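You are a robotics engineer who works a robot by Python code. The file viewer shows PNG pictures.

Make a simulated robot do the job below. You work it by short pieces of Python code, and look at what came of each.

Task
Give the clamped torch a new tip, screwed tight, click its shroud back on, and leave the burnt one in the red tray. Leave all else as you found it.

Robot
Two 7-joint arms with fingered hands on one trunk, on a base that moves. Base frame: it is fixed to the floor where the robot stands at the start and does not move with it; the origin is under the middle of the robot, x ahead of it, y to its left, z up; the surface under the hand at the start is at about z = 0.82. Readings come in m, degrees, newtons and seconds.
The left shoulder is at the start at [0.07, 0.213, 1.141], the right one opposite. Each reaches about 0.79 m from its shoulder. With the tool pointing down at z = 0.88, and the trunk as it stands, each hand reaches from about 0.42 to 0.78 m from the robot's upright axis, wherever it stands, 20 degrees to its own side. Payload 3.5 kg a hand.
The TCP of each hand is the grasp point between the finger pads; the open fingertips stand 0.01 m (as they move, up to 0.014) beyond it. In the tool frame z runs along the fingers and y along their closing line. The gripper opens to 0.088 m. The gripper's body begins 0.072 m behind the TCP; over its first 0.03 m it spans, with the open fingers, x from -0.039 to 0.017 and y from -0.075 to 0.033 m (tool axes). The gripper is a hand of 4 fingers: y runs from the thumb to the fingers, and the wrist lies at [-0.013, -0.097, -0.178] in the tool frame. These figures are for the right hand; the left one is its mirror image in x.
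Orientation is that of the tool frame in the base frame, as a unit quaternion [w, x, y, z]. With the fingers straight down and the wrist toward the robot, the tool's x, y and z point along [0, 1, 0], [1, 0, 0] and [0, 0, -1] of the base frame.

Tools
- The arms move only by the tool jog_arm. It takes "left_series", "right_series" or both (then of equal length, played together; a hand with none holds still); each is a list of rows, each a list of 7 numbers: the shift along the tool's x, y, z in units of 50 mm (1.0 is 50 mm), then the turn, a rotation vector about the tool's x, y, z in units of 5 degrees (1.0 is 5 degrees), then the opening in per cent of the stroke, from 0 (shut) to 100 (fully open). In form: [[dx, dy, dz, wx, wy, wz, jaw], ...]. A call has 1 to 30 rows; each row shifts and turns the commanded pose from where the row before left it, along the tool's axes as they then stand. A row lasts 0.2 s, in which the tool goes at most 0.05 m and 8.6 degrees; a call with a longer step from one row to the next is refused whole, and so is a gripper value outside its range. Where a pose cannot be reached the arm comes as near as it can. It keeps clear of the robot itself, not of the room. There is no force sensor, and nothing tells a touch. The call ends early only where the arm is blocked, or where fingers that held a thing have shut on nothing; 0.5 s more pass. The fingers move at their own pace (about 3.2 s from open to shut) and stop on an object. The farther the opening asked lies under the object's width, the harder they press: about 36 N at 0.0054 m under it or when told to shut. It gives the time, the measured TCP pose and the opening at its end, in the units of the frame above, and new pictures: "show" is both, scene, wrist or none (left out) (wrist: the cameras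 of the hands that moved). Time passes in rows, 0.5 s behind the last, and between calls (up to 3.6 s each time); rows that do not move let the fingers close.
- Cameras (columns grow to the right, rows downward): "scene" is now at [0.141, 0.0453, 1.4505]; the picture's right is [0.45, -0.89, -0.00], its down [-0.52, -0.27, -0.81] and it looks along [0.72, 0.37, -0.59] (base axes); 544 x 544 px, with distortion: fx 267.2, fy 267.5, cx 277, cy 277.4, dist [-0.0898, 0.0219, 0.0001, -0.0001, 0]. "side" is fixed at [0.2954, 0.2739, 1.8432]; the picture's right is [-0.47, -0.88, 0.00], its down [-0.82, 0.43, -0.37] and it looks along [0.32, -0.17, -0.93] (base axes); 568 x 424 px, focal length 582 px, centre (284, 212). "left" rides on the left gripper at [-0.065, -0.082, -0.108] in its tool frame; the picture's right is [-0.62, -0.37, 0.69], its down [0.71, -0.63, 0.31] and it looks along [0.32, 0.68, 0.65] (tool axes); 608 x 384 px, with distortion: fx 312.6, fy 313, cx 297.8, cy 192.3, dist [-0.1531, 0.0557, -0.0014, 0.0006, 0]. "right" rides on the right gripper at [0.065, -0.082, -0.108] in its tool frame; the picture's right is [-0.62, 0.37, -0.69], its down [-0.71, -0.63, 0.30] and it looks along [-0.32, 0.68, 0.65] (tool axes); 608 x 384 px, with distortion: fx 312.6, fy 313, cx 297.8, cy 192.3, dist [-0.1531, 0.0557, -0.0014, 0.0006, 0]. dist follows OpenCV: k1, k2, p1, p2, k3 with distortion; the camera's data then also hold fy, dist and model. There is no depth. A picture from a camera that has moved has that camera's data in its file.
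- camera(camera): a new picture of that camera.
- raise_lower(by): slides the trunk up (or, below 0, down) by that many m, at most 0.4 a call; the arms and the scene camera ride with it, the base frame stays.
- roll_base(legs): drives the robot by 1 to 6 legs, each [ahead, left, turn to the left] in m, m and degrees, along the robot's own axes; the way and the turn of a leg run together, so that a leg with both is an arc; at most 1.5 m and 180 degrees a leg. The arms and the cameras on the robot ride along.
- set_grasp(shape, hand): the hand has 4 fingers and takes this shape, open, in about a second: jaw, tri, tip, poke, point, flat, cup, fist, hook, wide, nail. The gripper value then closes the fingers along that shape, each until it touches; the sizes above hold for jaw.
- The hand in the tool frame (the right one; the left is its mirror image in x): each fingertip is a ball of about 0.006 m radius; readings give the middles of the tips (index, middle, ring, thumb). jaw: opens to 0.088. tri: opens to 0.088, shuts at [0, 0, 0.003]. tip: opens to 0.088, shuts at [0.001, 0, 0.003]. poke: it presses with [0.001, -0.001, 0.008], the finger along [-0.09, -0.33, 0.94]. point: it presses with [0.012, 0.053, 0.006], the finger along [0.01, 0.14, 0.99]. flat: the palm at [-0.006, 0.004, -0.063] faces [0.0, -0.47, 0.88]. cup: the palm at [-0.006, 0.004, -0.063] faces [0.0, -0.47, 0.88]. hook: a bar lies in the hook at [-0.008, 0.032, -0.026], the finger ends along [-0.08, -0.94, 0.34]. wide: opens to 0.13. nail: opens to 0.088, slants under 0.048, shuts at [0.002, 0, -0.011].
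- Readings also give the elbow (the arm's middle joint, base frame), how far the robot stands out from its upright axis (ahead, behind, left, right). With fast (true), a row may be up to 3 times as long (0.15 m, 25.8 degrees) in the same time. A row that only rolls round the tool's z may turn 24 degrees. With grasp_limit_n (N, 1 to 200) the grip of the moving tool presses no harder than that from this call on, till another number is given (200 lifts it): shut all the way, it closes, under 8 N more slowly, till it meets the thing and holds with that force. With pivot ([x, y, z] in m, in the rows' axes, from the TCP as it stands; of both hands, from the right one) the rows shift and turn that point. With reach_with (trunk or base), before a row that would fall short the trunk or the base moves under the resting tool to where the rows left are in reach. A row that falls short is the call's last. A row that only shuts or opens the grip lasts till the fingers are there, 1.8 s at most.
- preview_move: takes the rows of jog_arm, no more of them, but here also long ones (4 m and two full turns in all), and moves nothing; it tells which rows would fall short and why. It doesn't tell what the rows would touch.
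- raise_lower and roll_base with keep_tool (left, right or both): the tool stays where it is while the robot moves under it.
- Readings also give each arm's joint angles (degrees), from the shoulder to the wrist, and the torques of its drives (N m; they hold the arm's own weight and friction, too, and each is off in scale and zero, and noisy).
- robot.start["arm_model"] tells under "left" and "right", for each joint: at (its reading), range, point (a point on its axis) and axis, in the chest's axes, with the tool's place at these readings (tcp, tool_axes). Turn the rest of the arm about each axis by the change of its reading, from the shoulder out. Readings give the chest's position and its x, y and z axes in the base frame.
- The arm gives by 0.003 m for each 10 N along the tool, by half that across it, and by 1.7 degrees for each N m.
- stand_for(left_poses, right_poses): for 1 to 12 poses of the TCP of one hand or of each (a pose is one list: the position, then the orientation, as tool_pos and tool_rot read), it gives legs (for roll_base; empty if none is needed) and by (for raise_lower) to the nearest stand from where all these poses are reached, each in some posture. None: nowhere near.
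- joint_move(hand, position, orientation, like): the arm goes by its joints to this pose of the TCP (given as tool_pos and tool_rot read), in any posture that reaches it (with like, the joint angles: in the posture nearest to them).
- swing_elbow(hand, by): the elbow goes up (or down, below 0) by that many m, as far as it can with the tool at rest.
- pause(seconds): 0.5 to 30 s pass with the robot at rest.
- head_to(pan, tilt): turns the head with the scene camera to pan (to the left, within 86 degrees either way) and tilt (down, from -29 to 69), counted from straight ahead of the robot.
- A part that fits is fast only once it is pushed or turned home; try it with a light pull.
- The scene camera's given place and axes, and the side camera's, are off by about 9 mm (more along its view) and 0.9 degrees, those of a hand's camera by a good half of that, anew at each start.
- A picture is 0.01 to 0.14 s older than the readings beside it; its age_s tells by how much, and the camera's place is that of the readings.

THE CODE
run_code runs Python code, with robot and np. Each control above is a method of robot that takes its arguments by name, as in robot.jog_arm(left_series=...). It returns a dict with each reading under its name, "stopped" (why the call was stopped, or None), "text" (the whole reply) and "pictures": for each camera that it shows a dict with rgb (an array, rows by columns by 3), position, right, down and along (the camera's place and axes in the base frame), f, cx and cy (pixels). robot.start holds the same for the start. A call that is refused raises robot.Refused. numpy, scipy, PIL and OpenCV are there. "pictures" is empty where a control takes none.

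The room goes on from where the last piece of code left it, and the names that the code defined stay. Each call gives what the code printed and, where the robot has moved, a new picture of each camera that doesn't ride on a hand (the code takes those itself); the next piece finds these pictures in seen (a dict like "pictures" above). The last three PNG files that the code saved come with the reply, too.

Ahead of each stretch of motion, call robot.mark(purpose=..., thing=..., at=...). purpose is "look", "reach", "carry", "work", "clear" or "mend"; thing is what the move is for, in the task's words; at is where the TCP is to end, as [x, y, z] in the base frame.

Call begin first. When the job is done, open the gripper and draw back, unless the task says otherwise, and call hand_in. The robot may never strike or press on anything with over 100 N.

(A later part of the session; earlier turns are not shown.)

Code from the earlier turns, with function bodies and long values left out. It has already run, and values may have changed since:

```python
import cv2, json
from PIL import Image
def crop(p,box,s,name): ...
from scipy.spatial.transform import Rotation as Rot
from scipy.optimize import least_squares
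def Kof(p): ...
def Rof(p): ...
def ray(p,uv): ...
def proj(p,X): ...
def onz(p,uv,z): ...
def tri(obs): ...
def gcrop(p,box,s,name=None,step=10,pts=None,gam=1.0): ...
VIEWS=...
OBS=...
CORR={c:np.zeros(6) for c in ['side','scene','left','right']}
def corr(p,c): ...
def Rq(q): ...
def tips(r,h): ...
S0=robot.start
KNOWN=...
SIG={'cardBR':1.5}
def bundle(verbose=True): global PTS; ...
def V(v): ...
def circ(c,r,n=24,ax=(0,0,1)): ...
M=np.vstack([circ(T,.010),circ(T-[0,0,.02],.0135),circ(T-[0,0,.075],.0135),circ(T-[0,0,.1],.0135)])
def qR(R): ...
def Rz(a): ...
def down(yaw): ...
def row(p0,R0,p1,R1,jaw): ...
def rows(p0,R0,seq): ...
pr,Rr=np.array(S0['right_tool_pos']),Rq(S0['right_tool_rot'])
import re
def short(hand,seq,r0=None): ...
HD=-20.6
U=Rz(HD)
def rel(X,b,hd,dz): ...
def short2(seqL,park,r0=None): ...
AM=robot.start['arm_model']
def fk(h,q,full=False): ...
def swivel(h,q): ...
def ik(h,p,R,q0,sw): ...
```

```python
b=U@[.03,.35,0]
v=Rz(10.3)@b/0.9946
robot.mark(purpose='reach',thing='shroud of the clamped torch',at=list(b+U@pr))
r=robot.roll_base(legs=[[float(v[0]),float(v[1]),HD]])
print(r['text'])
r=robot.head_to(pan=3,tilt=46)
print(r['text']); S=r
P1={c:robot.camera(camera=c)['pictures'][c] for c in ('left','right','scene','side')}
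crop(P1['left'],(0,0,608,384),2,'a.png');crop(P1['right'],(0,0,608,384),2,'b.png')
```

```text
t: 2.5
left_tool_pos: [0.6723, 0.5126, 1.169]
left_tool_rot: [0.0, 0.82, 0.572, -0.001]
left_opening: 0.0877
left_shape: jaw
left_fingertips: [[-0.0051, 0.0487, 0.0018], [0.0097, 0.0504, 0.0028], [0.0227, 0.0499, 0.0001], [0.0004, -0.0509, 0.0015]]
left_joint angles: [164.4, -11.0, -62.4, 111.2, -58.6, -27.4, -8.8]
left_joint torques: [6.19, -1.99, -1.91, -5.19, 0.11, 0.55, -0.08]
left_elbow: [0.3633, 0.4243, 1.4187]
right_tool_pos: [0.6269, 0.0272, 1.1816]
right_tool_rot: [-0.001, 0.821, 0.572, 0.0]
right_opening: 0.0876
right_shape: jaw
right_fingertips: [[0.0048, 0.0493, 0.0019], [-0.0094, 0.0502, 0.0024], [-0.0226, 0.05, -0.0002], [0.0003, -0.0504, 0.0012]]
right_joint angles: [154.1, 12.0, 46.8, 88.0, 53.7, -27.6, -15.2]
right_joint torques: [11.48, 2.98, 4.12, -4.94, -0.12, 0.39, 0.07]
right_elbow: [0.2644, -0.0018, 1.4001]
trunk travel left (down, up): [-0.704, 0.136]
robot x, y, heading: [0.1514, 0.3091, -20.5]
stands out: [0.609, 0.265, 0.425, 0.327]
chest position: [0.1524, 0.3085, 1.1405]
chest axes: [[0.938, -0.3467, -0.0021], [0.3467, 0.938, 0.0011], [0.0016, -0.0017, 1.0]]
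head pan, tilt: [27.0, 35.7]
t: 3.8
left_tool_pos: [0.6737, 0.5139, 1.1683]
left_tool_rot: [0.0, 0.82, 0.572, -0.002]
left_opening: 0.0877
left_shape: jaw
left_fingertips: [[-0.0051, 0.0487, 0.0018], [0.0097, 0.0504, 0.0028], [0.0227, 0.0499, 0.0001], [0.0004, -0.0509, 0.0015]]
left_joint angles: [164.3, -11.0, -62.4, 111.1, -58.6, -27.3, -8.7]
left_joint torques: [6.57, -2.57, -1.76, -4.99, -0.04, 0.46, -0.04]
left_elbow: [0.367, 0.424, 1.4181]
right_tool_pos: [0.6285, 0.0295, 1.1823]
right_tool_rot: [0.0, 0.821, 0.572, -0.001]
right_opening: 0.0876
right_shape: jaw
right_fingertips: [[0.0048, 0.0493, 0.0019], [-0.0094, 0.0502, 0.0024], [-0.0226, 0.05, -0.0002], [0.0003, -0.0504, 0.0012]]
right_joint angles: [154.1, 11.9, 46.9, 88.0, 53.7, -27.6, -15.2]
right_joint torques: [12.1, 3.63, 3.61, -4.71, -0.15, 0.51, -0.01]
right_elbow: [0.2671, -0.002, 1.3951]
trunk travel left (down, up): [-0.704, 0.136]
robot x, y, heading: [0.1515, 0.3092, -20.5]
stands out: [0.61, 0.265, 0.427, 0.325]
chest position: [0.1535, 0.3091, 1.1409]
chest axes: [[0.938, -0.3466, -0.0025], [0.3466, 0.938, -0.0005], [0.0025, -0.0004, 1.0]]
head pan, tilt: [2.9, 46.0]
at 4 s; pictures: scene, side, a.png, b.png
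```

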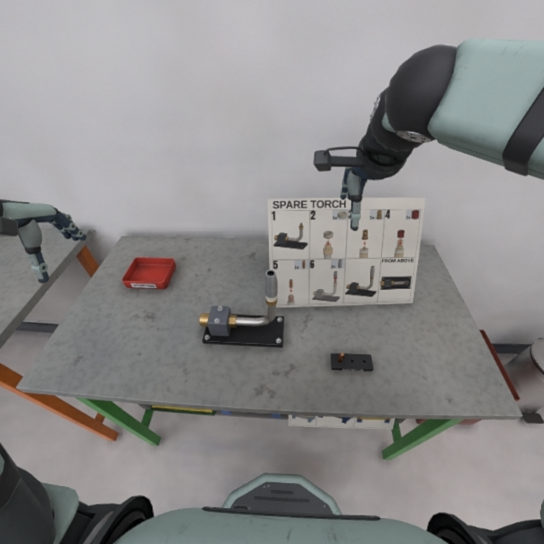

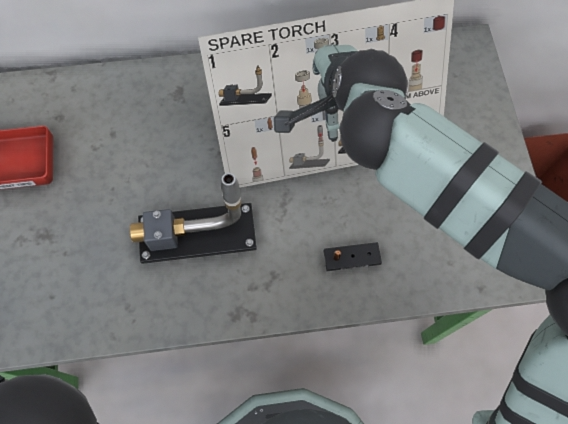

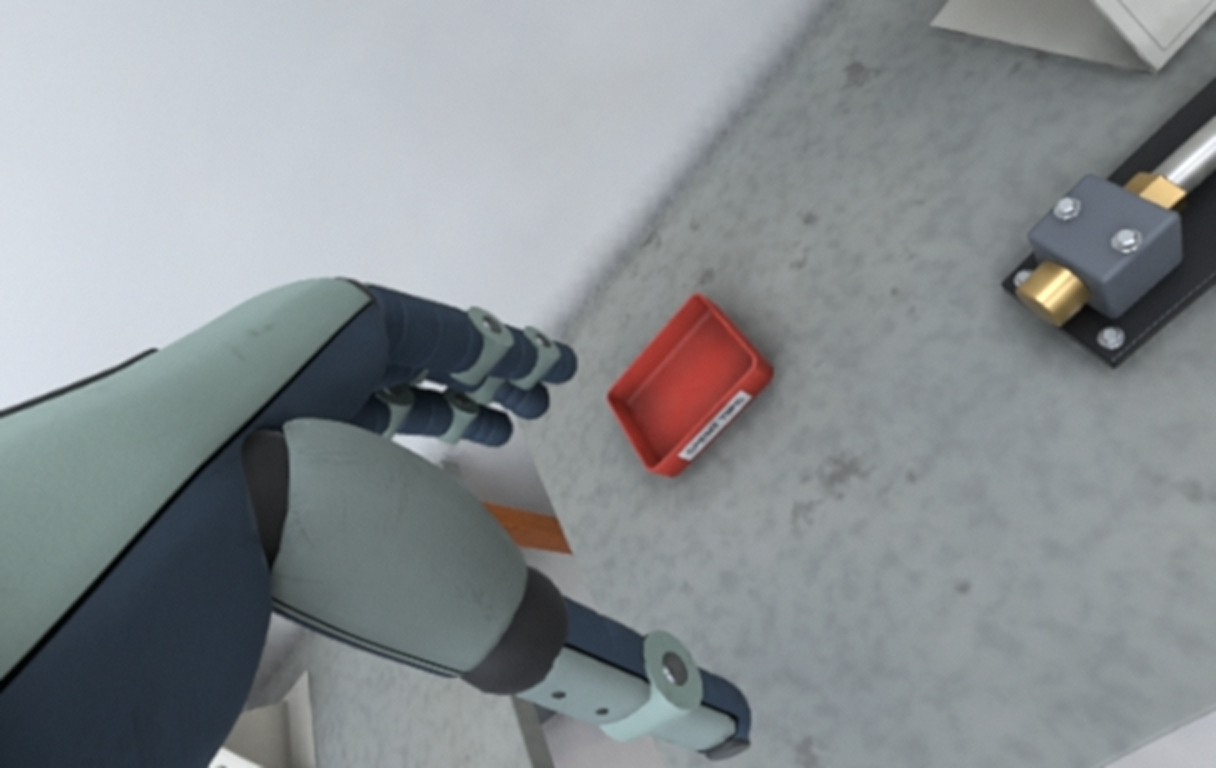

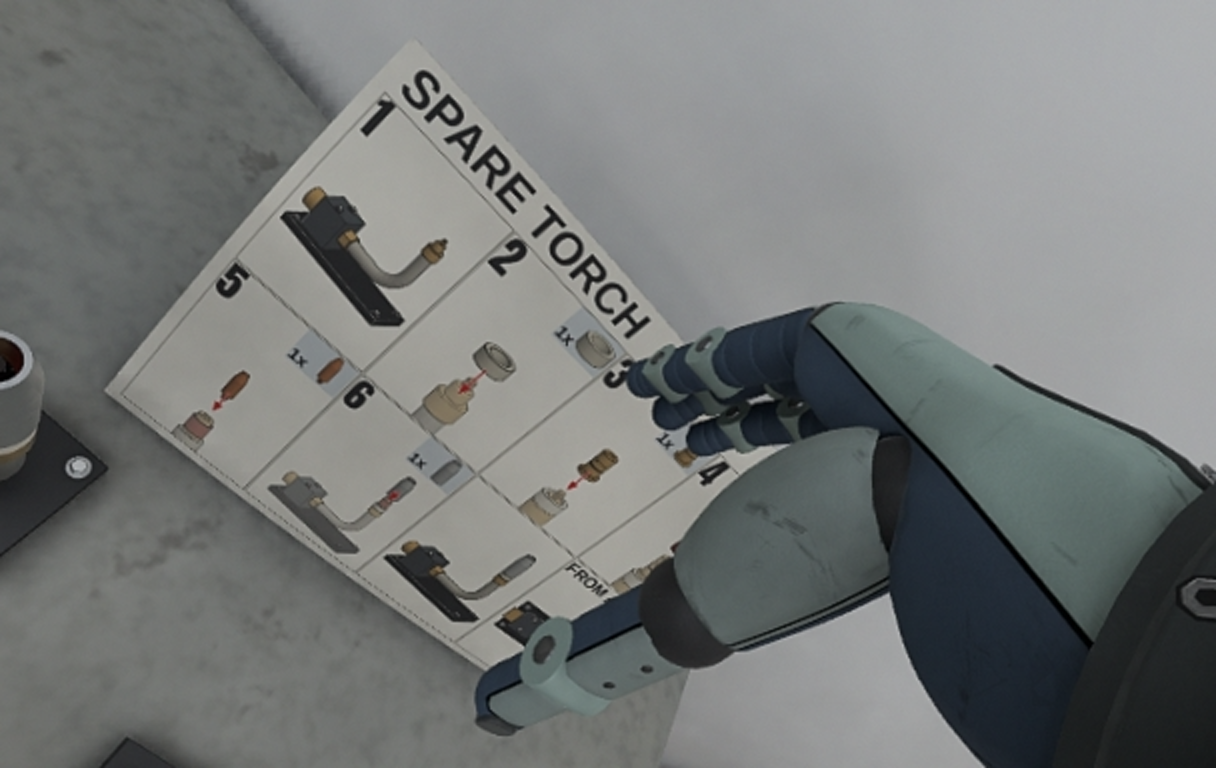

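```python
from scipy.interpolate import PchipInterpolator
LOG=[]
def pose(h,r=None):
    r=r or S; return np.array(r[h+'_tool_pos'],float),Rq(r[h+'_tool_rot'])
def yawof(R): return np.degrees(np.arctan2(R[1,1],R[0,1]))
def tilt(R): return np.degrees(R[:2,2]).round(2)
JAW={'left':100.,'right':100.}
def bez(P,t):
    P=[np.array(p,float) for p in P]
    while len(P)>1: P=[(1-t)*a+t*b for a,b in zip(P[:-1],P[1:])]
    return P[0]
def path(p0,R0,j0,ctrl,R1,j1,step=.03,astep=6.5,n=None,rend=1.0):
    P=[p0]+list(ctrl); rv=Rot.from_matrix(R0.T@R1).as_rotvec()
    tt=np.linspace(0,1,200);C=np.array([bez(P,t) for t in tt]);L=np.r_[0,np.cumsum(np.linalg.norm(np.diff(C,axis=0),axis=1))]+tt*1e-9
    n=n or max(1,int(np.ceil(1.25*max(L[-1]/step,np.degrees(np.linalg.norm(rv))/astep/rend))))
    out=[]
    for i in range(1,n+1):
        u=i/n; s=.5*u+.5*(3*u*u-2*u**3)
        out.append((bez(P,np.interp(s*L[-1],L,tt)),R0@Rot.from_rotvec(rv*min(1,s/rend)).as_matrix(),j0+(j1-j0)*min(1,u*1.3)))
    return out
def rep(h,r=None):
    r=r or S;p,R=pose(h,r)
    print(h,'t',r['t'],'stop',r['stopped'],p,'yaw',round(yawof(R),1),'tilt',tilt(R),'open',r[h+'_opening'],'\n  tips',r[h+'_fingertips'],'\n  q',r[h+'_joint angles'],'tau',r[h+'_joint torques'])
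def run(h,seq,start=None,show='wrist',check=True,**kw):
    global S
    p0,R0=start or pose(h); rw=rows(p0,R0,seq)
    if check:
        pv=robot.preview_move(**{h+'_series':rw})
        if 'every row' not in pv['text']: print(pv['text']); raise RuntimeError('preview')
    S=robot.jog_arm(**{h+'_series':rw},show=show,**kw); JAW[h]=seq[-1][2]; LOG.append(S); rep(h)
    if S['stopped']: print(S['text'])
    return S
def go(h,ctrl,R1,j1=None,show='wrist',kw={},**k):
    p0,R0=pose(h); return run(h,path(p0,R0,JAW[h],ctrl,R1,JAW[h] if j1 is None else j1,**k),show=show,**kw)
ST={}
def snap(c,name):
    p=robot.camera(camera=c)['pictures'][c]; VIEWS[name]=(c,p); ST[name]=S; return p
for c in ('left','right','scene'): VIEWS[c+'1']=(c,P1[c]); ST[c+'1']=S
T=PTS['top'].copy()
robot.mark(purpose='reach',thing='shroud',at=[T[0],T[1],1.078])
S=robot.set_grasp(shape='tri',hand='right'); rep('right')
go('right',[[T[0],T[1]-.02,1.15],[T[0],T[1],1.078]],down(35),65)
p=snap('right','right2');snap('scene','scene2');snap('side','side2')
gcrop(p,(0,0,608,384),2,'a.png',step=50,pts=proj(V('right2'),M))
```

```text
right t 4.7 stop None [0.6285 0.0296 1.1822] yaw -20.3 tilt [-0.09 -0.07] open 0.0864 
  tips [[0.0067, 0.0488, 0.0022], [-0.0068, 0.0494, 0.0035], [-0.0213, -0.0047, -0.0431], [0.0003, -0.0504, 0.0012]] 
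  q [154.1, 11.9, 46.9, 88.0, 53.7, -27.6, -15.2] tau [12.35, 3.74, 3.51, -5.28, -0.22, 0.49, 0.02]
right t 8.1 stop None [0.6467 0.1708 1.0785] yaw 34.9 tilt [-0.1   0.05] open 0.0553 
  tips [[0.0067, 0.0356, 0.0033], [-0.0076, 0.0342, 0.0025], [-0.021, -0.0053, -0.046], [0.0004, -0.035, 0.0025]] 
  q [138.8, 11.4, 51.7, 93.1, 23.4, -24.9, -45.2] tau [14.39, 4.74, 5.52, -4.36, -0.44, 0.27, 0.03]
at 8 s; pictures: scene, side, a.png
```

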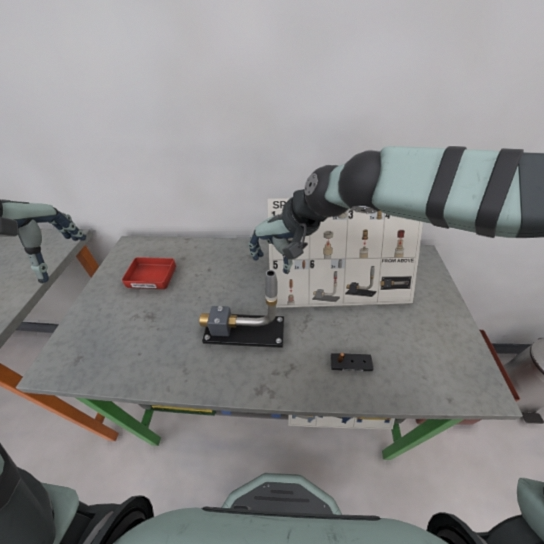

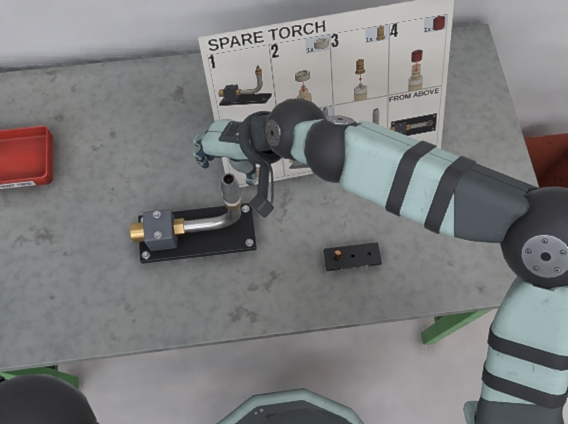

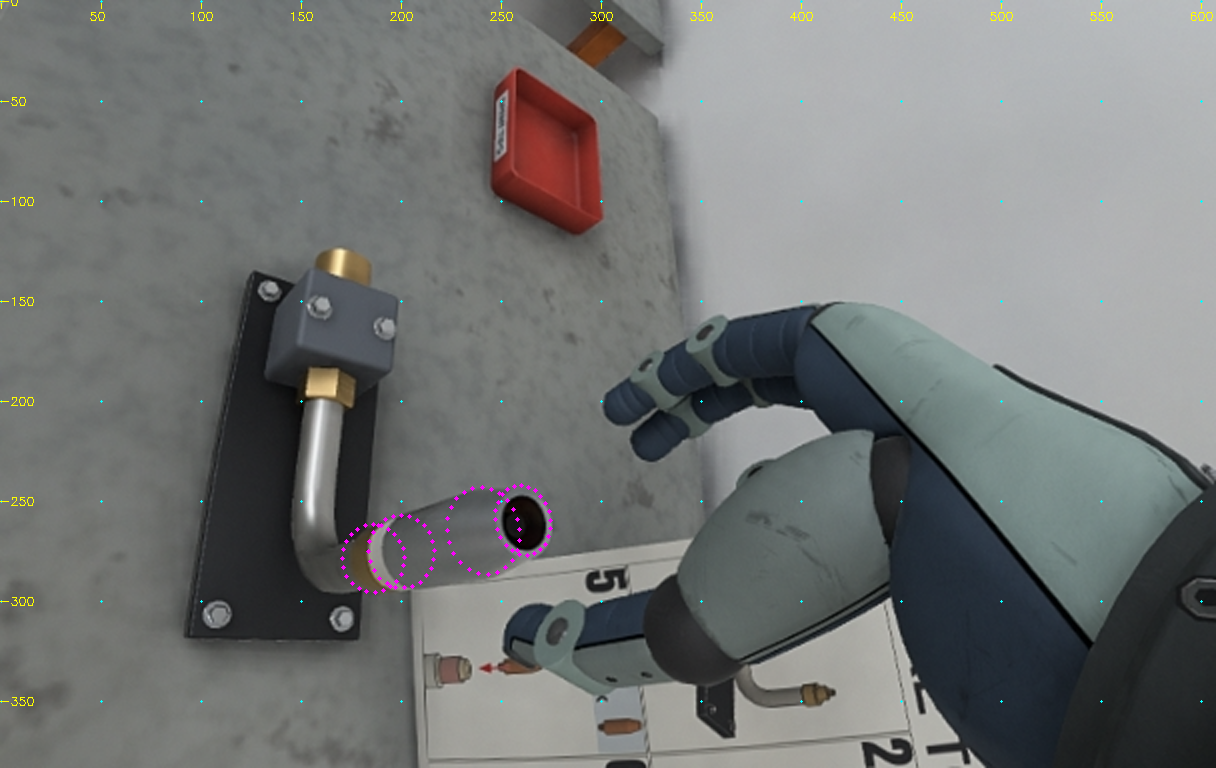

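```python
def blob(p,uv,rad,dark=False,th=None):
    g=cv2.cvtColor(p['rgb'],cv2.COLOR_RGB2GRAY).astype(np.float32);s=8
    for it in range(3):
        n=int(2*rad+1);pa=cv2.getRectSubPix(g,(n,n),(float(uv[0]),float(uv[1])));pa=cv2.resize(pa,None,fx=s,fy=s,interpolation=cv2.INTER_CUBIC)
        yy,xx=(np.mgrid[:n*s,:n*s]+.5)/s-n/2;m=xx**2+yy**2<rad**2;ring=m&(xx**2+yy**2>(rad-1)**2)
        bg=np.median(pa[ring])
        if dark: w=m&(pa<(bg+np.percentile(pa[m],3))/2)
        else: w=m&(pa>bg+.3*(np.percentile(pa[m],90)-bg))
        from scipy.ndimage import binary_fill_holes,label
        L,k=label(w);w=L==(1+np.argmax([(L==i+1).sum() for i in range(k)]));w=binary_fill_holes(w)
        uv=np.array(uv)+[xx[w].mean(),yy[w].mean()]
    return uv
def montage(items,name,R=12,s=8,cols=6):
    T_=[]
    for k,v,uv in items:
        p=VIEWS[v][1];pa=cv2.getRectSubPix(p['rgb'],(2*R+1,2*R+1),(float(uv[0]),float(uv[1])));pa=cv2.resize(pa,None,fx=s,fy=s,interpolation=cv2.INTER_CUBIC)
        c=pa.shape[0]//2;cv2.drawMarker(pa,(c,c),(255,0,255),cv2.MARKER_CROSS,10,1);cv2.putText(pa,f'{k} {v} {uv[0]:.1f},{uv[1]:.1f}',(2,12),0,.38,(255,255,0),1);T_.append(pa)
    while len(T_)%cols:T_.append(T_[0]*0)
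    Image.fromarray(np.vstack([np.hstack(T_[i:i+cols]) for i in range(0,len(T_),cols)])).save(name)
def auto(pairs,name='a.png'):
    it=[]
    for v,ks in pairs.items():
        for k in ks:
            q=V(v);uv=proj(q,PTS[k]);d=np.linalg.norm(PTS[k]-q['position'])
            rr={'top':.0095,'h2':.006,'h3':.006}.get(k,.0085)
            uv2=blob(q,uv,rr*q['f']/d+1,dark=k in('top','h2','h3'));OBS[k][v]=tuple(uv2);it.append((k,v,uv2));print(k,v,(uv2-uv).round(1),end='; ')
    montage(it,name);print()
auto({'right2':['sFR','sNR','sNL','cN','cF','top'],'right1':['sFR'],'left1':['cF','cN','sNL'],'scene1':['sFR','sNR','sNL','top','h2','h3']})
gcrop(V('right2'),(160,230,290,310),9,'b.png')
a=gcrop(V('scene2'),(240,235,310,325),8,pts=proj(V('scene2'),tips(S,'right')));b=gcrop(V('side2'),(190,130,260,220),8,pts=proj(V('side2'),tips(S,'right')))
Image.fromarray(np.hstack([a,b])).save('c.png')
```

```text
sFR right2 [-0.4  1.2]; sNR right2 [0.3 1.2]; sNL right2 [0.7 1.3]; cN right2 [0.6 1.3]; cF right2 [2.6 1.9]; top right2 [0.1 1.8]; sFR right1 [-2.   1.1]; cF left1 [0.5 0. ]; cN left1 [-0.5 -0.4]; sNL left1 [0.9 1.1]; sFR scene1 [-0.6 -0.7]; sNR scene1 [-0.4  0.2]; sNL scene1 [-0.6  0.2]; top scene1 [-0.7  0.4]; h2 scene1 [-0.3  0. ]; h3 scene1 [-0.3  0.2];
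at 8 s; pictures: a.png, b.png, c.png
```

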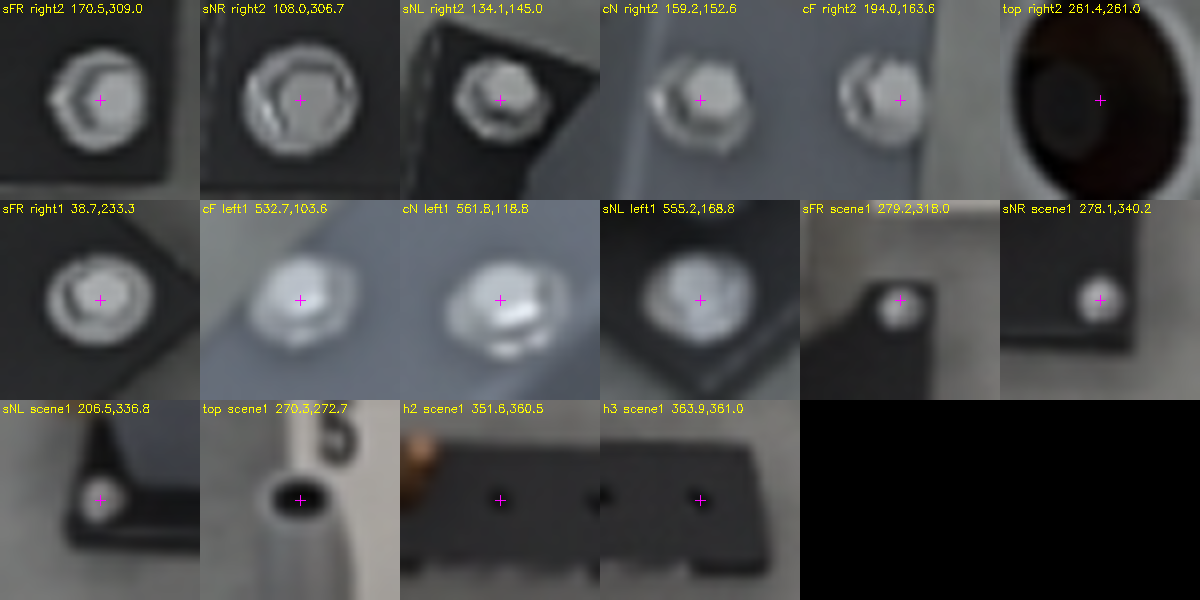

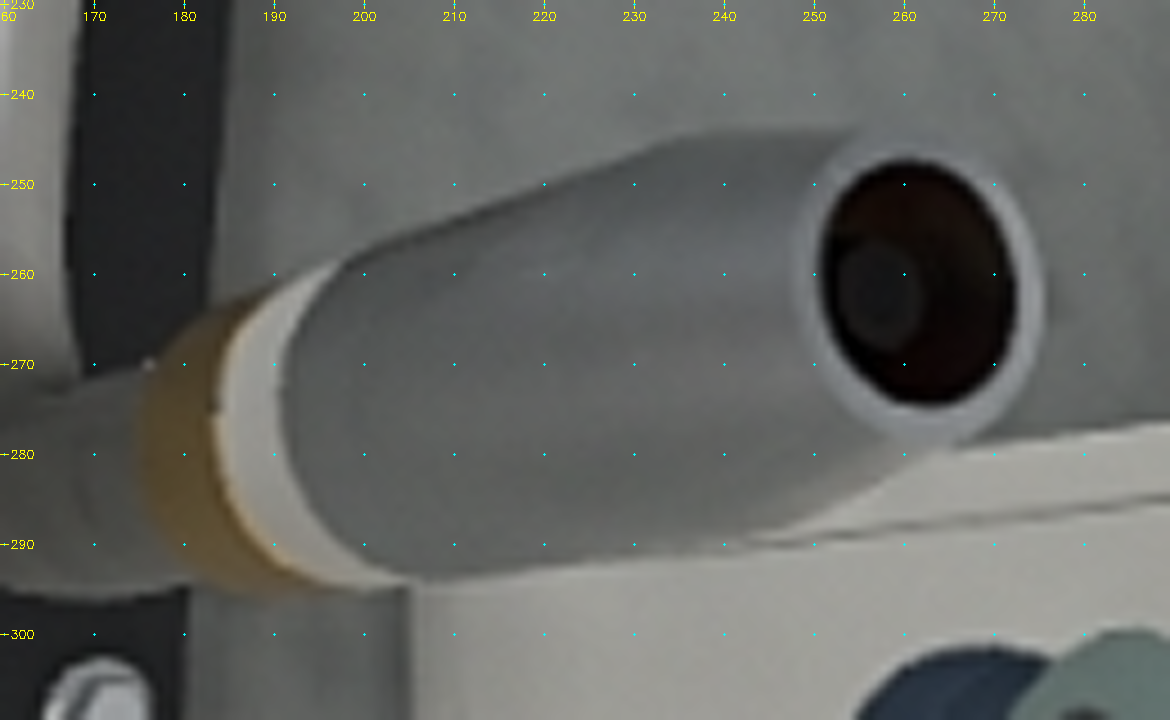

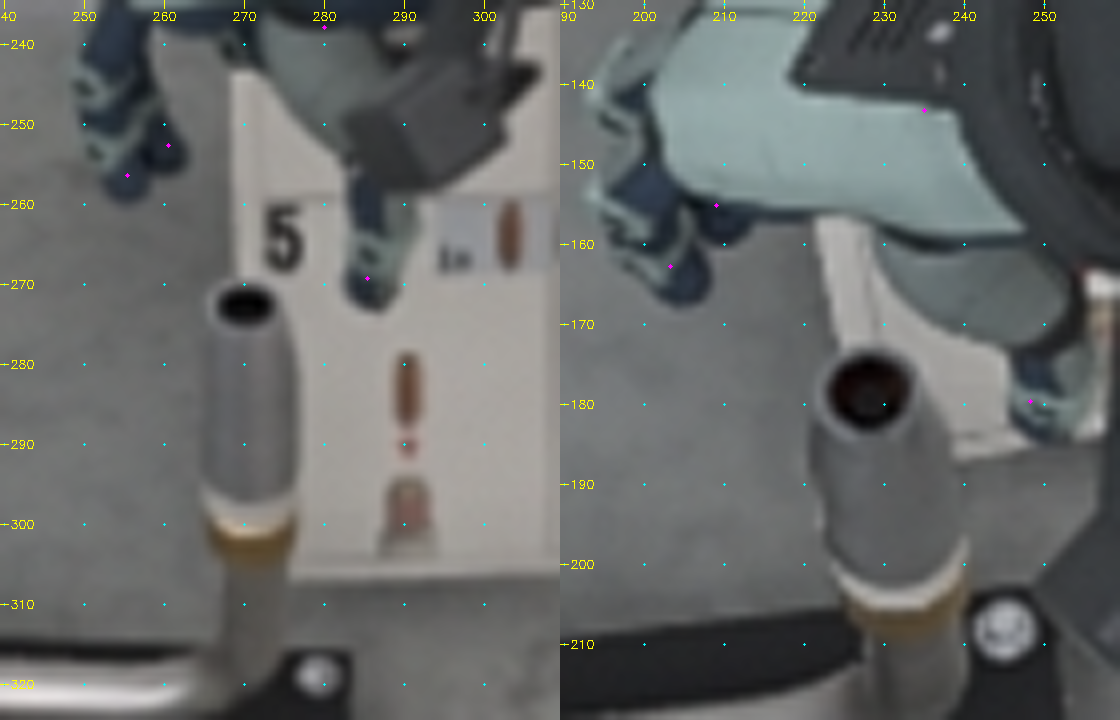

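```python
OBS['cF']['right2']=(192.0,163.4);OBS['sFR']['scene1']=(279.2,318.9);OBS['top']['right2']=(261.6,261.0);OBS['top']['scene2']=(270.2,272.6);OBS['sFR']['scene2']=(279.1,318.8)
OBS['cN']['left1']=(562.7,119.9);OBS['cF']['left1']=(533.0,103.9)
t2=tips(S,'right')
KNOWN+=[('scene2',t2[0],(255.3,257.0),.7),('scene2',t2[1],(260.3,253.5),.7),('scene2',t2[3],(285.6,270.2),1),('side0',t2[0],(204.5,164.0),.8),('side0',t2[1],(210.3,156.3),1),('right2',t2[0],(310.8,203),1.2),('right2',t2[1],(325,220.7),1.2)]
def fproj(p,pos,R,X):
    c=(X-pos)@R;x=c[...,0]/c[...,2];y=c[...,1]/c[...,2];k1,k2,p1,p2,k3=p.get('dist',np.zeros(5));r2=x*x+y*y;d=1+k1*r2+k2*r2*r2
    return np.stack([p['f']*(x*d+2*p1*x*y+p2*(r2+2*x*x))+p['cx'],p.get('fy',p['f'])*(y*d+p1*(r2+2*y*y)+2*p2*x*y)+p['cy']],-1)
VC={}
def V(v):
    q=corr(VIEWS[v][1],VIEWS[v][0]); return corr(q,VC[v]) if v in VC else q
def bundle(verbose=True,show=None):
    global PTS
    cams=['side','scene','left','right']; names=[k for k in OBS if len(OBS[k])>1]
    vs=sorted({v for k in names for v in OBS[k]}|{k[0] for k in KNOWN}); R0={v:Rof(VIEWS[v][1]) for v in vs}
    x0=np.concatenate([CORR[c] for c in cams]+[tri([(V(v),np.array(uv)) for v,uv in OBS[k].items()])[0] for k in names]+[VC.get(v,np.zeros(6)) for v in vs])
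    o=24+3*len(names)
    idx={v:[i for i,k in enumerate(names) if v in OBS[k]] for v in vs}
    kn={v:[k for k in KNOWN if k[0]==v] for v in vs}
    UV={v:np.array([OBS[names[i]][v] for i in idx[v]]+[k[2] for k in kn[v]],float) for v in vs}
    SG={v:np.array([SIG.get(names[i],.45) for i in idx[v]]+[k[3] for k in kn[v]]) for v in vs}
    KX={v:np.array([k[1] for k in kn[v]]).reshape(-1,3) for v in vs}
    pri=np.concatenate([(1 if c in('side','scene') else .6)*np.array([.007,.007,.012,.012,.012,.012]) for c in cams])
    prv=np.concatenate([np.array([.0004]*3+[.0015]*3)*(2.5 if v in('left0','right0','scene0') else 1) for v in vs])
    def f(x,lab=False):
        r=[x[:24]/pri,x[o:]/prv];L=[];X=x[24:o].reshape(-1,3)
        C=x[:24].reshape(4,6);D=x[o:].reshape(-1,6);RC=Rot.from_rotvec(C[:,3:]).as_matrix();RV=Rot.from_rotvec(D[:,3:]).as_matrix()
        for j,v in enumerate(vs):
            c,p=VIEWS[v];i=cams.index(c);R=R0[v]@RC[i];pos=p['position']+R0[v]@C[i,:3]+R@D[j,:3];R=R@RV[j]
            e=fproj(p,pos,R,np.vstack([X[idx[v]],KX[v]]))-UV[v];r.append((e/SG[v][:,None]).ravel())
            if lab:L+=[(n,v,ee.round(1).tolist()) for n,ee in zip([names[i] for i in idx[v]]+['K']*len(kn[v]),e)]
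        return L if lab else np.concatenate(r)
    s=least_squares(f,x0,loss='soft_l1',f_scale=2,x_scale=.01,max_nfev=40)
    sd=np.sqrt(np.diag(np.linalg.inv(s.jac.T@s.jac)))
    for i,c in enumerate(cams):
        CORR[c]=s.x[6*i:6*i+6]
        if verbose: print(c,(CORR[c][:3]*1e3).round(1),np.degrees(CORR[c][3:]).round(2),(sd[6*i:6*i+3]*1e3).round(1))
    for j,v in enumerate(vs): VC[v]=s.x[o+6*j:o+6*j+6]
    PTS.update({k:s.x[24+3*i:27+3*i] for i,k in enumerate(names)})
    if verbose:
        for i,k in enumerate(names):
            if show is None or k in show: print(k,PTS[k].round(4),(sd[24+3*i:27+3*i]*1e3).round(1))
        print([l for l in f(s.x,True) if np.abs(l[2]).max()>1.2])
bundle()
for v in VC: print(v,(VC[v][:3]*1e3).round(1),np.degrees(VC[v][3:]).round(2))
```

```text
side [-2.1  0.8  3.7] [-0.42  0.7   0.01] [3.9 3.7 2.6]
scene [ -7.6   9.4 -13.4] [0.03 0.2  0.29] [2.6 2.  1.4]
left [ 2.5 -2.   6. ] [-0.28 -0.46  0.21] [1.1 1.  1.7]
right [-3.9 -3.  -9.6] [ 0.53 -0.26  0.15] [0.9 1.  1.4]
sFR [0.6722 0.1441 0.8355] [1.4 0.8 2.4]
sNR [0.6105 0.1675 0.8354] [1.2 0.8 2.6]
sNL [0.6759 0.3417 0.8354] [1.4 1.  2.3]
cF [0.7132 0.2925 0.8935] [1.5 0.9 2. ]
cN [0.6775 0.306  0.8937] [1.3 0.9 1.9]
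top [0.6481 0.1727 1.046 ] [1.5 0.4 1.9]
h2 [0.5017 0.0141 0.8339] [1.2 0.9 2.8]
h3 [ 0.491  -0.0139  0.8338] [1.2 0.9 2.9]
ntop [0.5131 0.0417 0.8632] [1.6 1.  3.5]
bFR [ 0.5028 -0.0395  0.8325] [1.3 1.  3.3]
bFL [0.5385 0.0535 0.831 ] [1.3 0.8 3. ]
cardBL [0.7236 0.1531 0.8285] [3.4 2.  5.1]
cardBR [ 0.6084 -0.2471  0.8322] [ 4.8  5.2 10.4]
[('K', 'left0', [-0.2, 1.9])]
left0 [ 0.4 -0.1 -0.2] [-0.09  0.04  0.08]
left1 [-0. -0.  0.] [ 0.   -0.02 -0.  ]
right0 [-0.6  1.3 -0.1] [-0.08 -0.09  0.11]
right1 [ 0. -0.  0.] [0.01 0.01 0.01]
right2 [ 0.  -0.2 -0. ] [ 0.02 -0.01 -0.02]
scene0 [-0.1  0.4  0.1] [-0.01 -0.01 -0.06]
scene1 [-0. -0. -0.] [-0.   -0.    0.02]
scene2 [ 0. -0. -0.] [ 0.    0.01 -0.  ]
side0 [-0.  0.  0.] [-0.01  0.01  0.  ]
at 8 s; pictures: none, as the robot has not moved
```

```python
T=PTS['top'].copy()
robot.mark(purpose='reach',thing='shroud',at=[T[0],T[1],1.016])
go('right',[[T[0],T[1],1.05],[T[0],T[1],1.016]],down(35),48,step=.018)
p=snap('right','right3');snap('scene','scene3');snap('side','side3')
def shroudM(top,ax=(0,0,1)):
    ax=np.array(ax,float);return np.vstack([circ(top,.0078,ax=ax),circ(top-.018*ax,.0135,ax=ax),circ(top-.066*ax,.0135,ax=ax)])
gcrop(p,(180,150,420,330),5,'a.png',step=20,pts=proj(V('right3'),np.vstack([shroudM(T),tips(S,'right')])))
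```

```text
right t 9.4 stop None [0.6469 0.172  1.017 ] yaw 35.0 tilt [-0.1   0.05] open 0.0419 
  tips [[0.008, 0.0275, 0.0028], [-0.0066, 0.0265, 0.0038], [-0.021, -0.0053, -0.046], [-0.0006, -0.0285, 0.0019]] 
  q [132.1, 11.2, 50.4, 96.5, 22.0, -15.8, -47.1] tau [14.5, 3.88, 5.18, -4.25, -0.48, 0.25, 0.04]
at 9 s; pictures: scene, side, a.png
```

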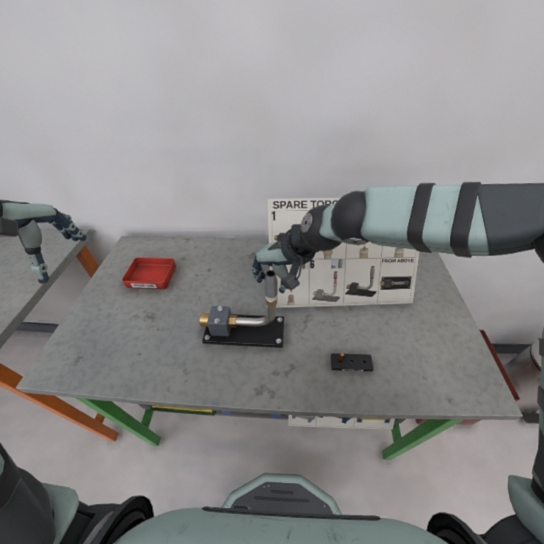

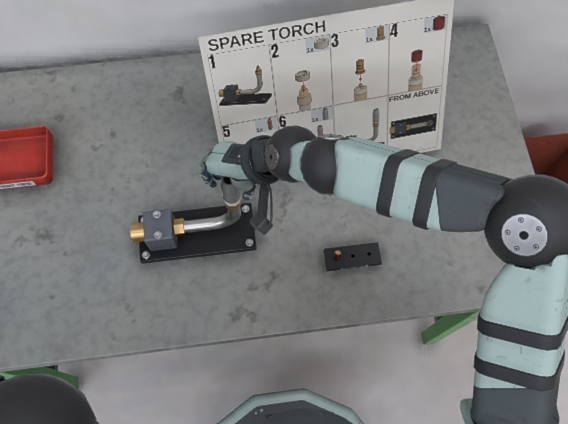

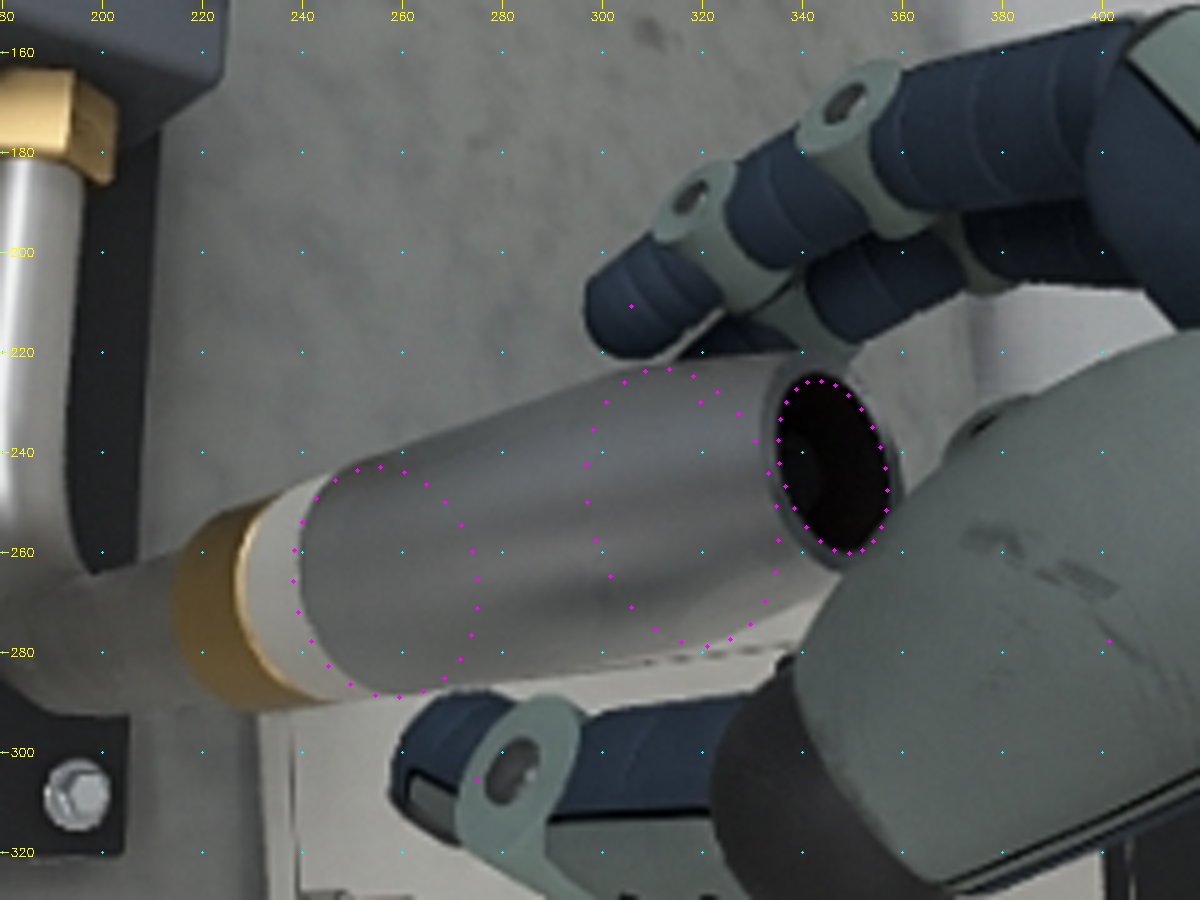

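```python
auto({'right3':['sFR','sNR','sNL','cN']})
OBS['top']['right3']=(346.0,242.0)
bundle(show=['top'])
p_,R_=pose('right');print((PTS['top']-p_)@R_)
```

```text
sFR right3 [-0.7 -0.4]; sNR right3 [-0.7 -0.5]; sNL right3 [-0.3 -0.4]; cN right3 [ 0.2 -0.4]; 
side [-2.2  0.4  3.7] [-0.45  0.7   0.  ] [3.7 3.6 2.6]
scene [ -7.5   9.2 -13.5] [0.01 0.2  0.29] [2.5 1.9 1.4]
left [ 2.5 -2.1  5.9] [-0.29 -0.45  0.21] [1.1 1.  1.7]
right [-3.8 -2.7 -9.7] [ 0.56 -0.28  0.11] [0.8 0.8 1.3]
top [0.648  0.1727 1.0461] [1.2 0.4 1.3]
[('K', 'left0', [-0.2, 1.8])]
[ 2.45790378e-05  1.30360847e-03 -2.90965026e-02]
at 9 s; pictures: a.png
```

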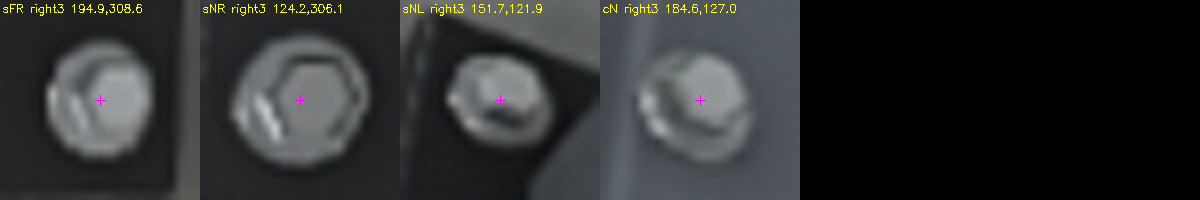

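```python
def grip(h,j,n=1,show='wrist',**kw):
    global S
    S=robot.jog_arm(**{h+'_series':[[0,0,0,0,0,0,j]]*n},show=show,**kw);JAW[h]=j;LOG.append(S);rep(h)
grip('right',0,grasp_limit_n=36)
SG0=S
p=snap('right','right4')
gcrop(p,(180,150,420,330),5,'a.png',step=20,pts=proj(V('right4'),np.vstack([shroudM(T),tips(S,'right')])))
```

```text
right t 11.1 stop None [0.6461 0.1712 1.0159] yaw 35.0 tilt [-0.05 -0.1 ] open 0.0188 
  tips [[0.005, 0.0164, 0.0033], [-0.0113, 0.0131, 0.0019], [-0.0212, -0.0047, -0.0494], [-0.0009, -0.0146, 0.0023]] 
  q [132.1, 11.3, 50.4, 96.5, 22.0, -15.7, -47.2] tau [14.75, 4.42, 6.81, -3.88, -1.06, 0.06, 0.16]
at 11 s; pictures: scene, side, a.png
```

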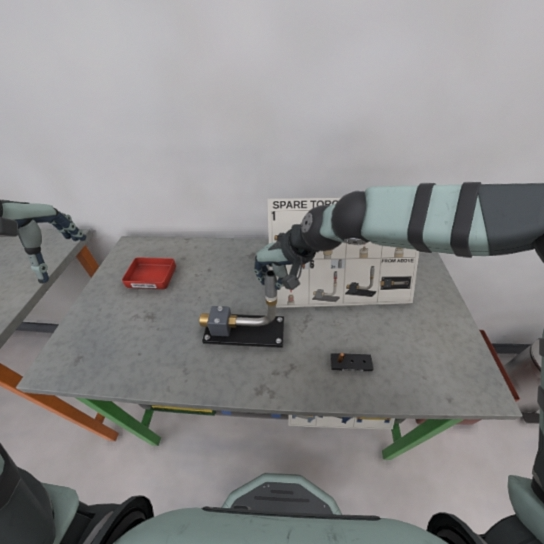

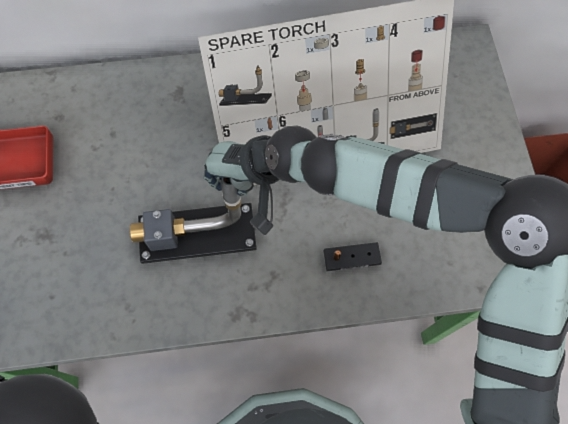

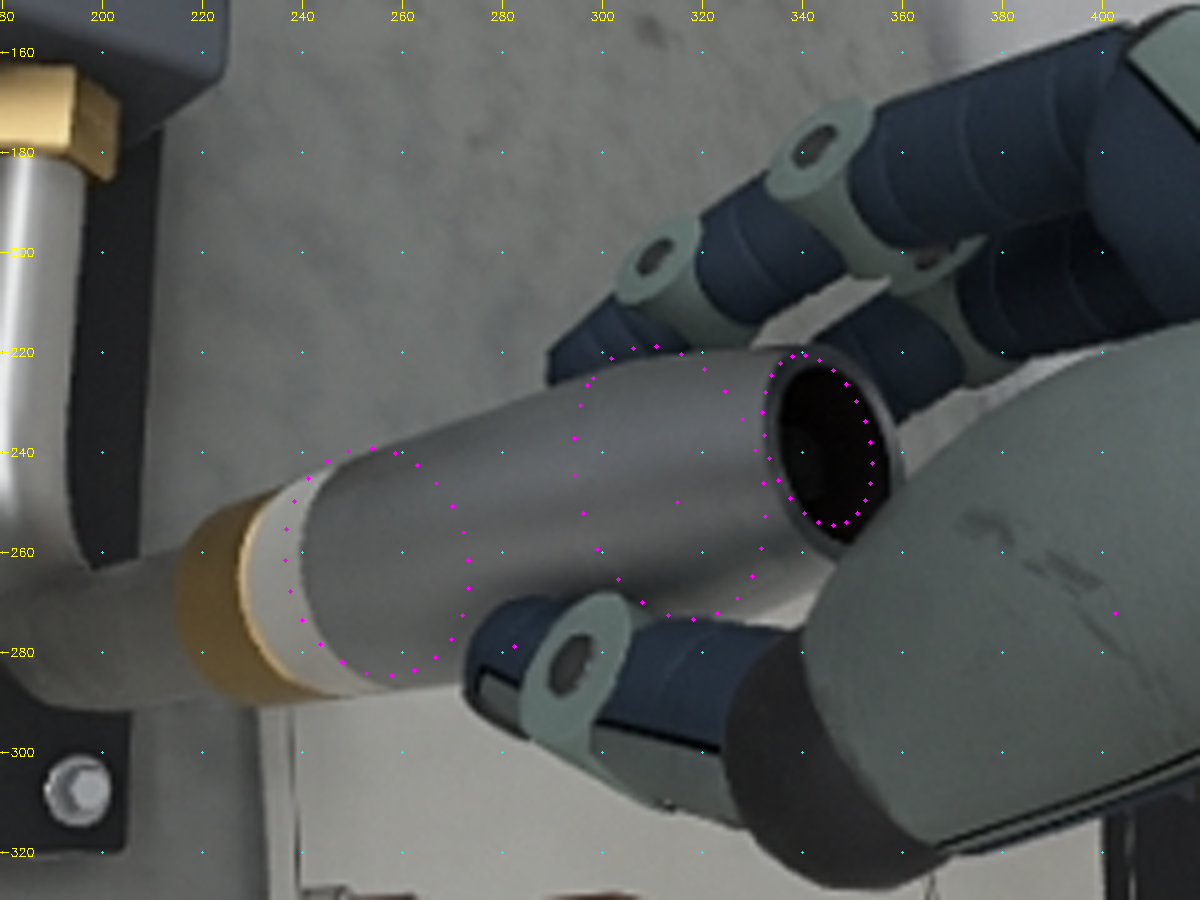

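```python
def chestR(r): return np.array(r['chest axes']).T
def force(h,r,r0,full=False):
    q=r[h+'_joint angles'];P,Rt,pts,ax=fk(h,q,True);C=chestR(r)
    J=np.cross(ax,P-pts)@C.T;dt=np.array(r[h+'_joint torques'])-np.array(r0[h+'_joint torques']);w=1/np.array([.4,.4,.3,.2,.08,.08,.05])
    if full: J=np.c_[J,(ax@C.T)[:,2]]
    return -np.linalg.lstsq(J*w[:,None],dt*w,rcond=None)[0].round(2)   # force on the hand, base axes
SF=LOG[-2];print(force('right',S,SF))
def jog(h,ds,j=None,show='wrist',**kw):
    p0,R0=pose(h);c=np.cumsum(np.array(ds,float),axis=0)
    return run(h,[(p0+d,R0,JAW[h] if j is None else j) for d in c],show=show,check=False,**kw)
robot.mark(purpose='work',thing='shroud',at=[T[0],T[1],1.10])
jog('right',[[.0003,.0002,.002],[0,0,.003],[0,0,.003],[0,0,.004],[0,0,.004]])
print(force('right',S,SF))
p=snap('right','right5')
gcrop(p,(180,150,420,330),5,'a.png',step=20,pts=proj(V('right5'),np.vstack([shroudM(T+[0,0,.016]),tips(S,'right')])))
```

```text
[ 1.45 -1.81 -2.12]
right t 12.6 stop None [0.6534 0.1735 1.033 ] yaw 34.8 tilt [0.31 0.1 ] open 0.0043 
  tips [[0.0059, 0.0055, 0.002], [-0.0081, 0.0097, 0.0046], [-0.0214, -0.0029, -0.0552], [-0.0036, 0.0143, -0.01]] 
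  q [133.8, 11.3, 51.0, 95.4, 22.3, -17.7, -46.8] tau [13.61, 4.34, 4.15, 1.22, 0.6, -2.61, -0.04]
[16.74  3.29 -0.97]
at 13 s; pictures: scene, side, a.png
```

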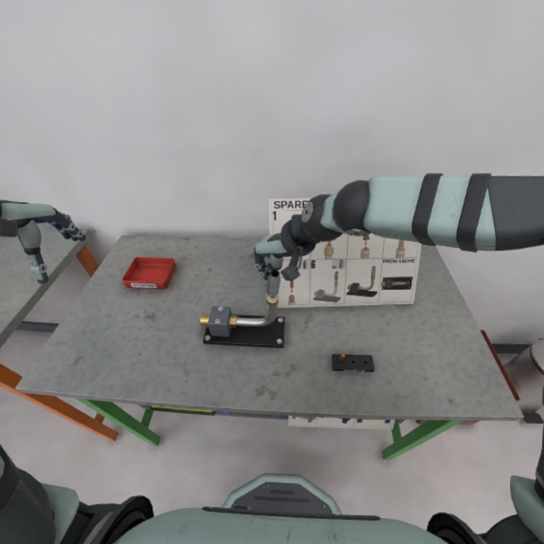

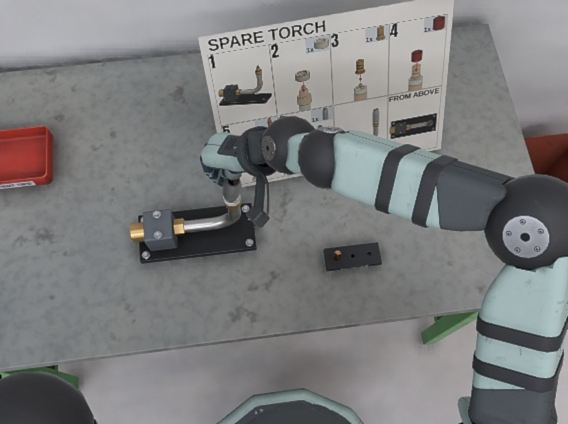

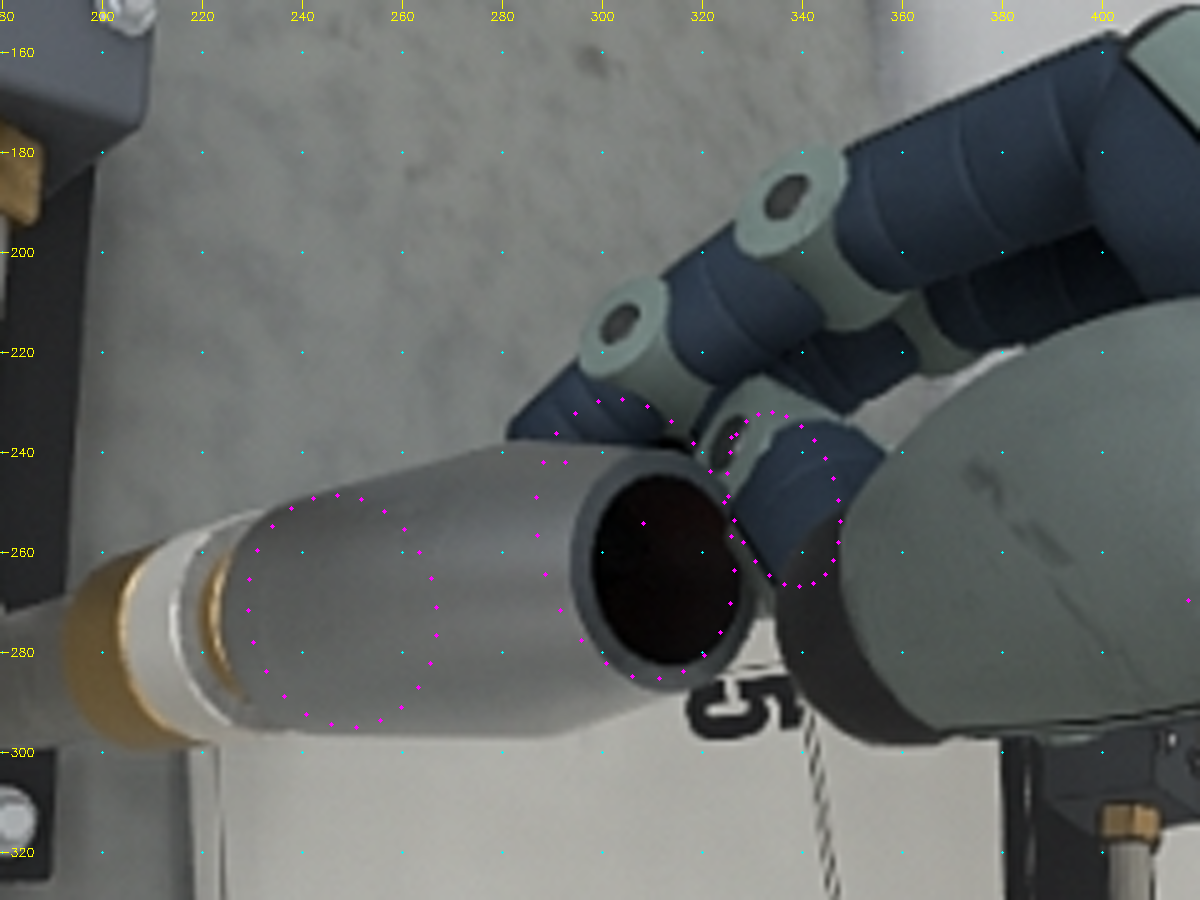

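```python
print(S['text'])
snap('scene','scene5');snap('side','side5')
gcrop(p,(0,0,608,384),2,'a.png',step=50,pts=proj(V('right5'),np.vstack([shroudM(T),tips(S,'right'),PTS['sFR'],PTS['sNR'],PTS['sNL']])))
a=gcrop(V('scene5'),(240,235,310,325),8,pts=proj(V('scene5'),np.vstack([tips(S,'right'),T,PTS['sFR']])));b=gcrop(V('side5'),(190,140,260,230),8,pts=proj(V('side5'),np.vstack([tips(S,'right'),T,PTS['sFR']])))
Image.fromarray(np.hstack([a,b])).save('c.png')
```

```text
t: 12.6
left_tool_pos: [0.6765, 0.5169, 1.1676]
left_tool_rot: [-0.001, 0.82, 0.572, -0.003]
left_opening: 0.0877
left_shape: jaw
left_fingertips: [[-0.0051, 0.0487, 0.0018], [0.0097, 0.0504, 0.0028], [0.0227, 0.0499, 0.0001], [0.0004, -0.0509, 0.0015]]
left_joint angles: [164.7, -11.3, -62.6, 111.6, -58.7, -27.4, -9.0]
left_joint torques: [7.4, -2.87, -1.61, -4.62, -0.05, 0.47, -0.01]
left_elbow: [0.3654, 0.426, 1.4197]
right_tool_pos: [0.6534, 0.1735, 1.033]
right_tool_rot: [0.002, 0.463, 0.886, 0.002]
right_opening: 0.0043
right_shape: tri
right_fingertips: [[0.0059, 0.0055, 0.002], [-0.0081, 0.0097, 0.0046], [-0.0214, -0.0029, -0.0552], [-0.0036, 0.0143, -0.01]]
right_joint angles: [133.8, 11.3, 51.0, 95.4, 22.3, -17.7, -46.8]
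right_joint torques: [13.61, 4.34, 4.15, 1.22, 0.6, -2.61, -0.04]
right_elbow: [0.3404, -0.025, 1.3321]
right joints allow a turn about the tool's z of: [70.0, -100.0]
trunk travel left (down, up): [-0.704, 0.136]
robot x, y, heading: [0.1517, 0.3093, -20.4]
stands out: [0.566, 0.265, 0.429, 0.314]
chest position: [0.1592, 0.3107, 1.1402]
chest axes: [[0.9382, -0.3461, -0.0065], [0.3461, 0.9382, -0.0027], [0.0071, 0.0003, 1.0]]
head pan, tilt: [2.9, 46.1]
at 13 s; pictures: a.png, c.png
```

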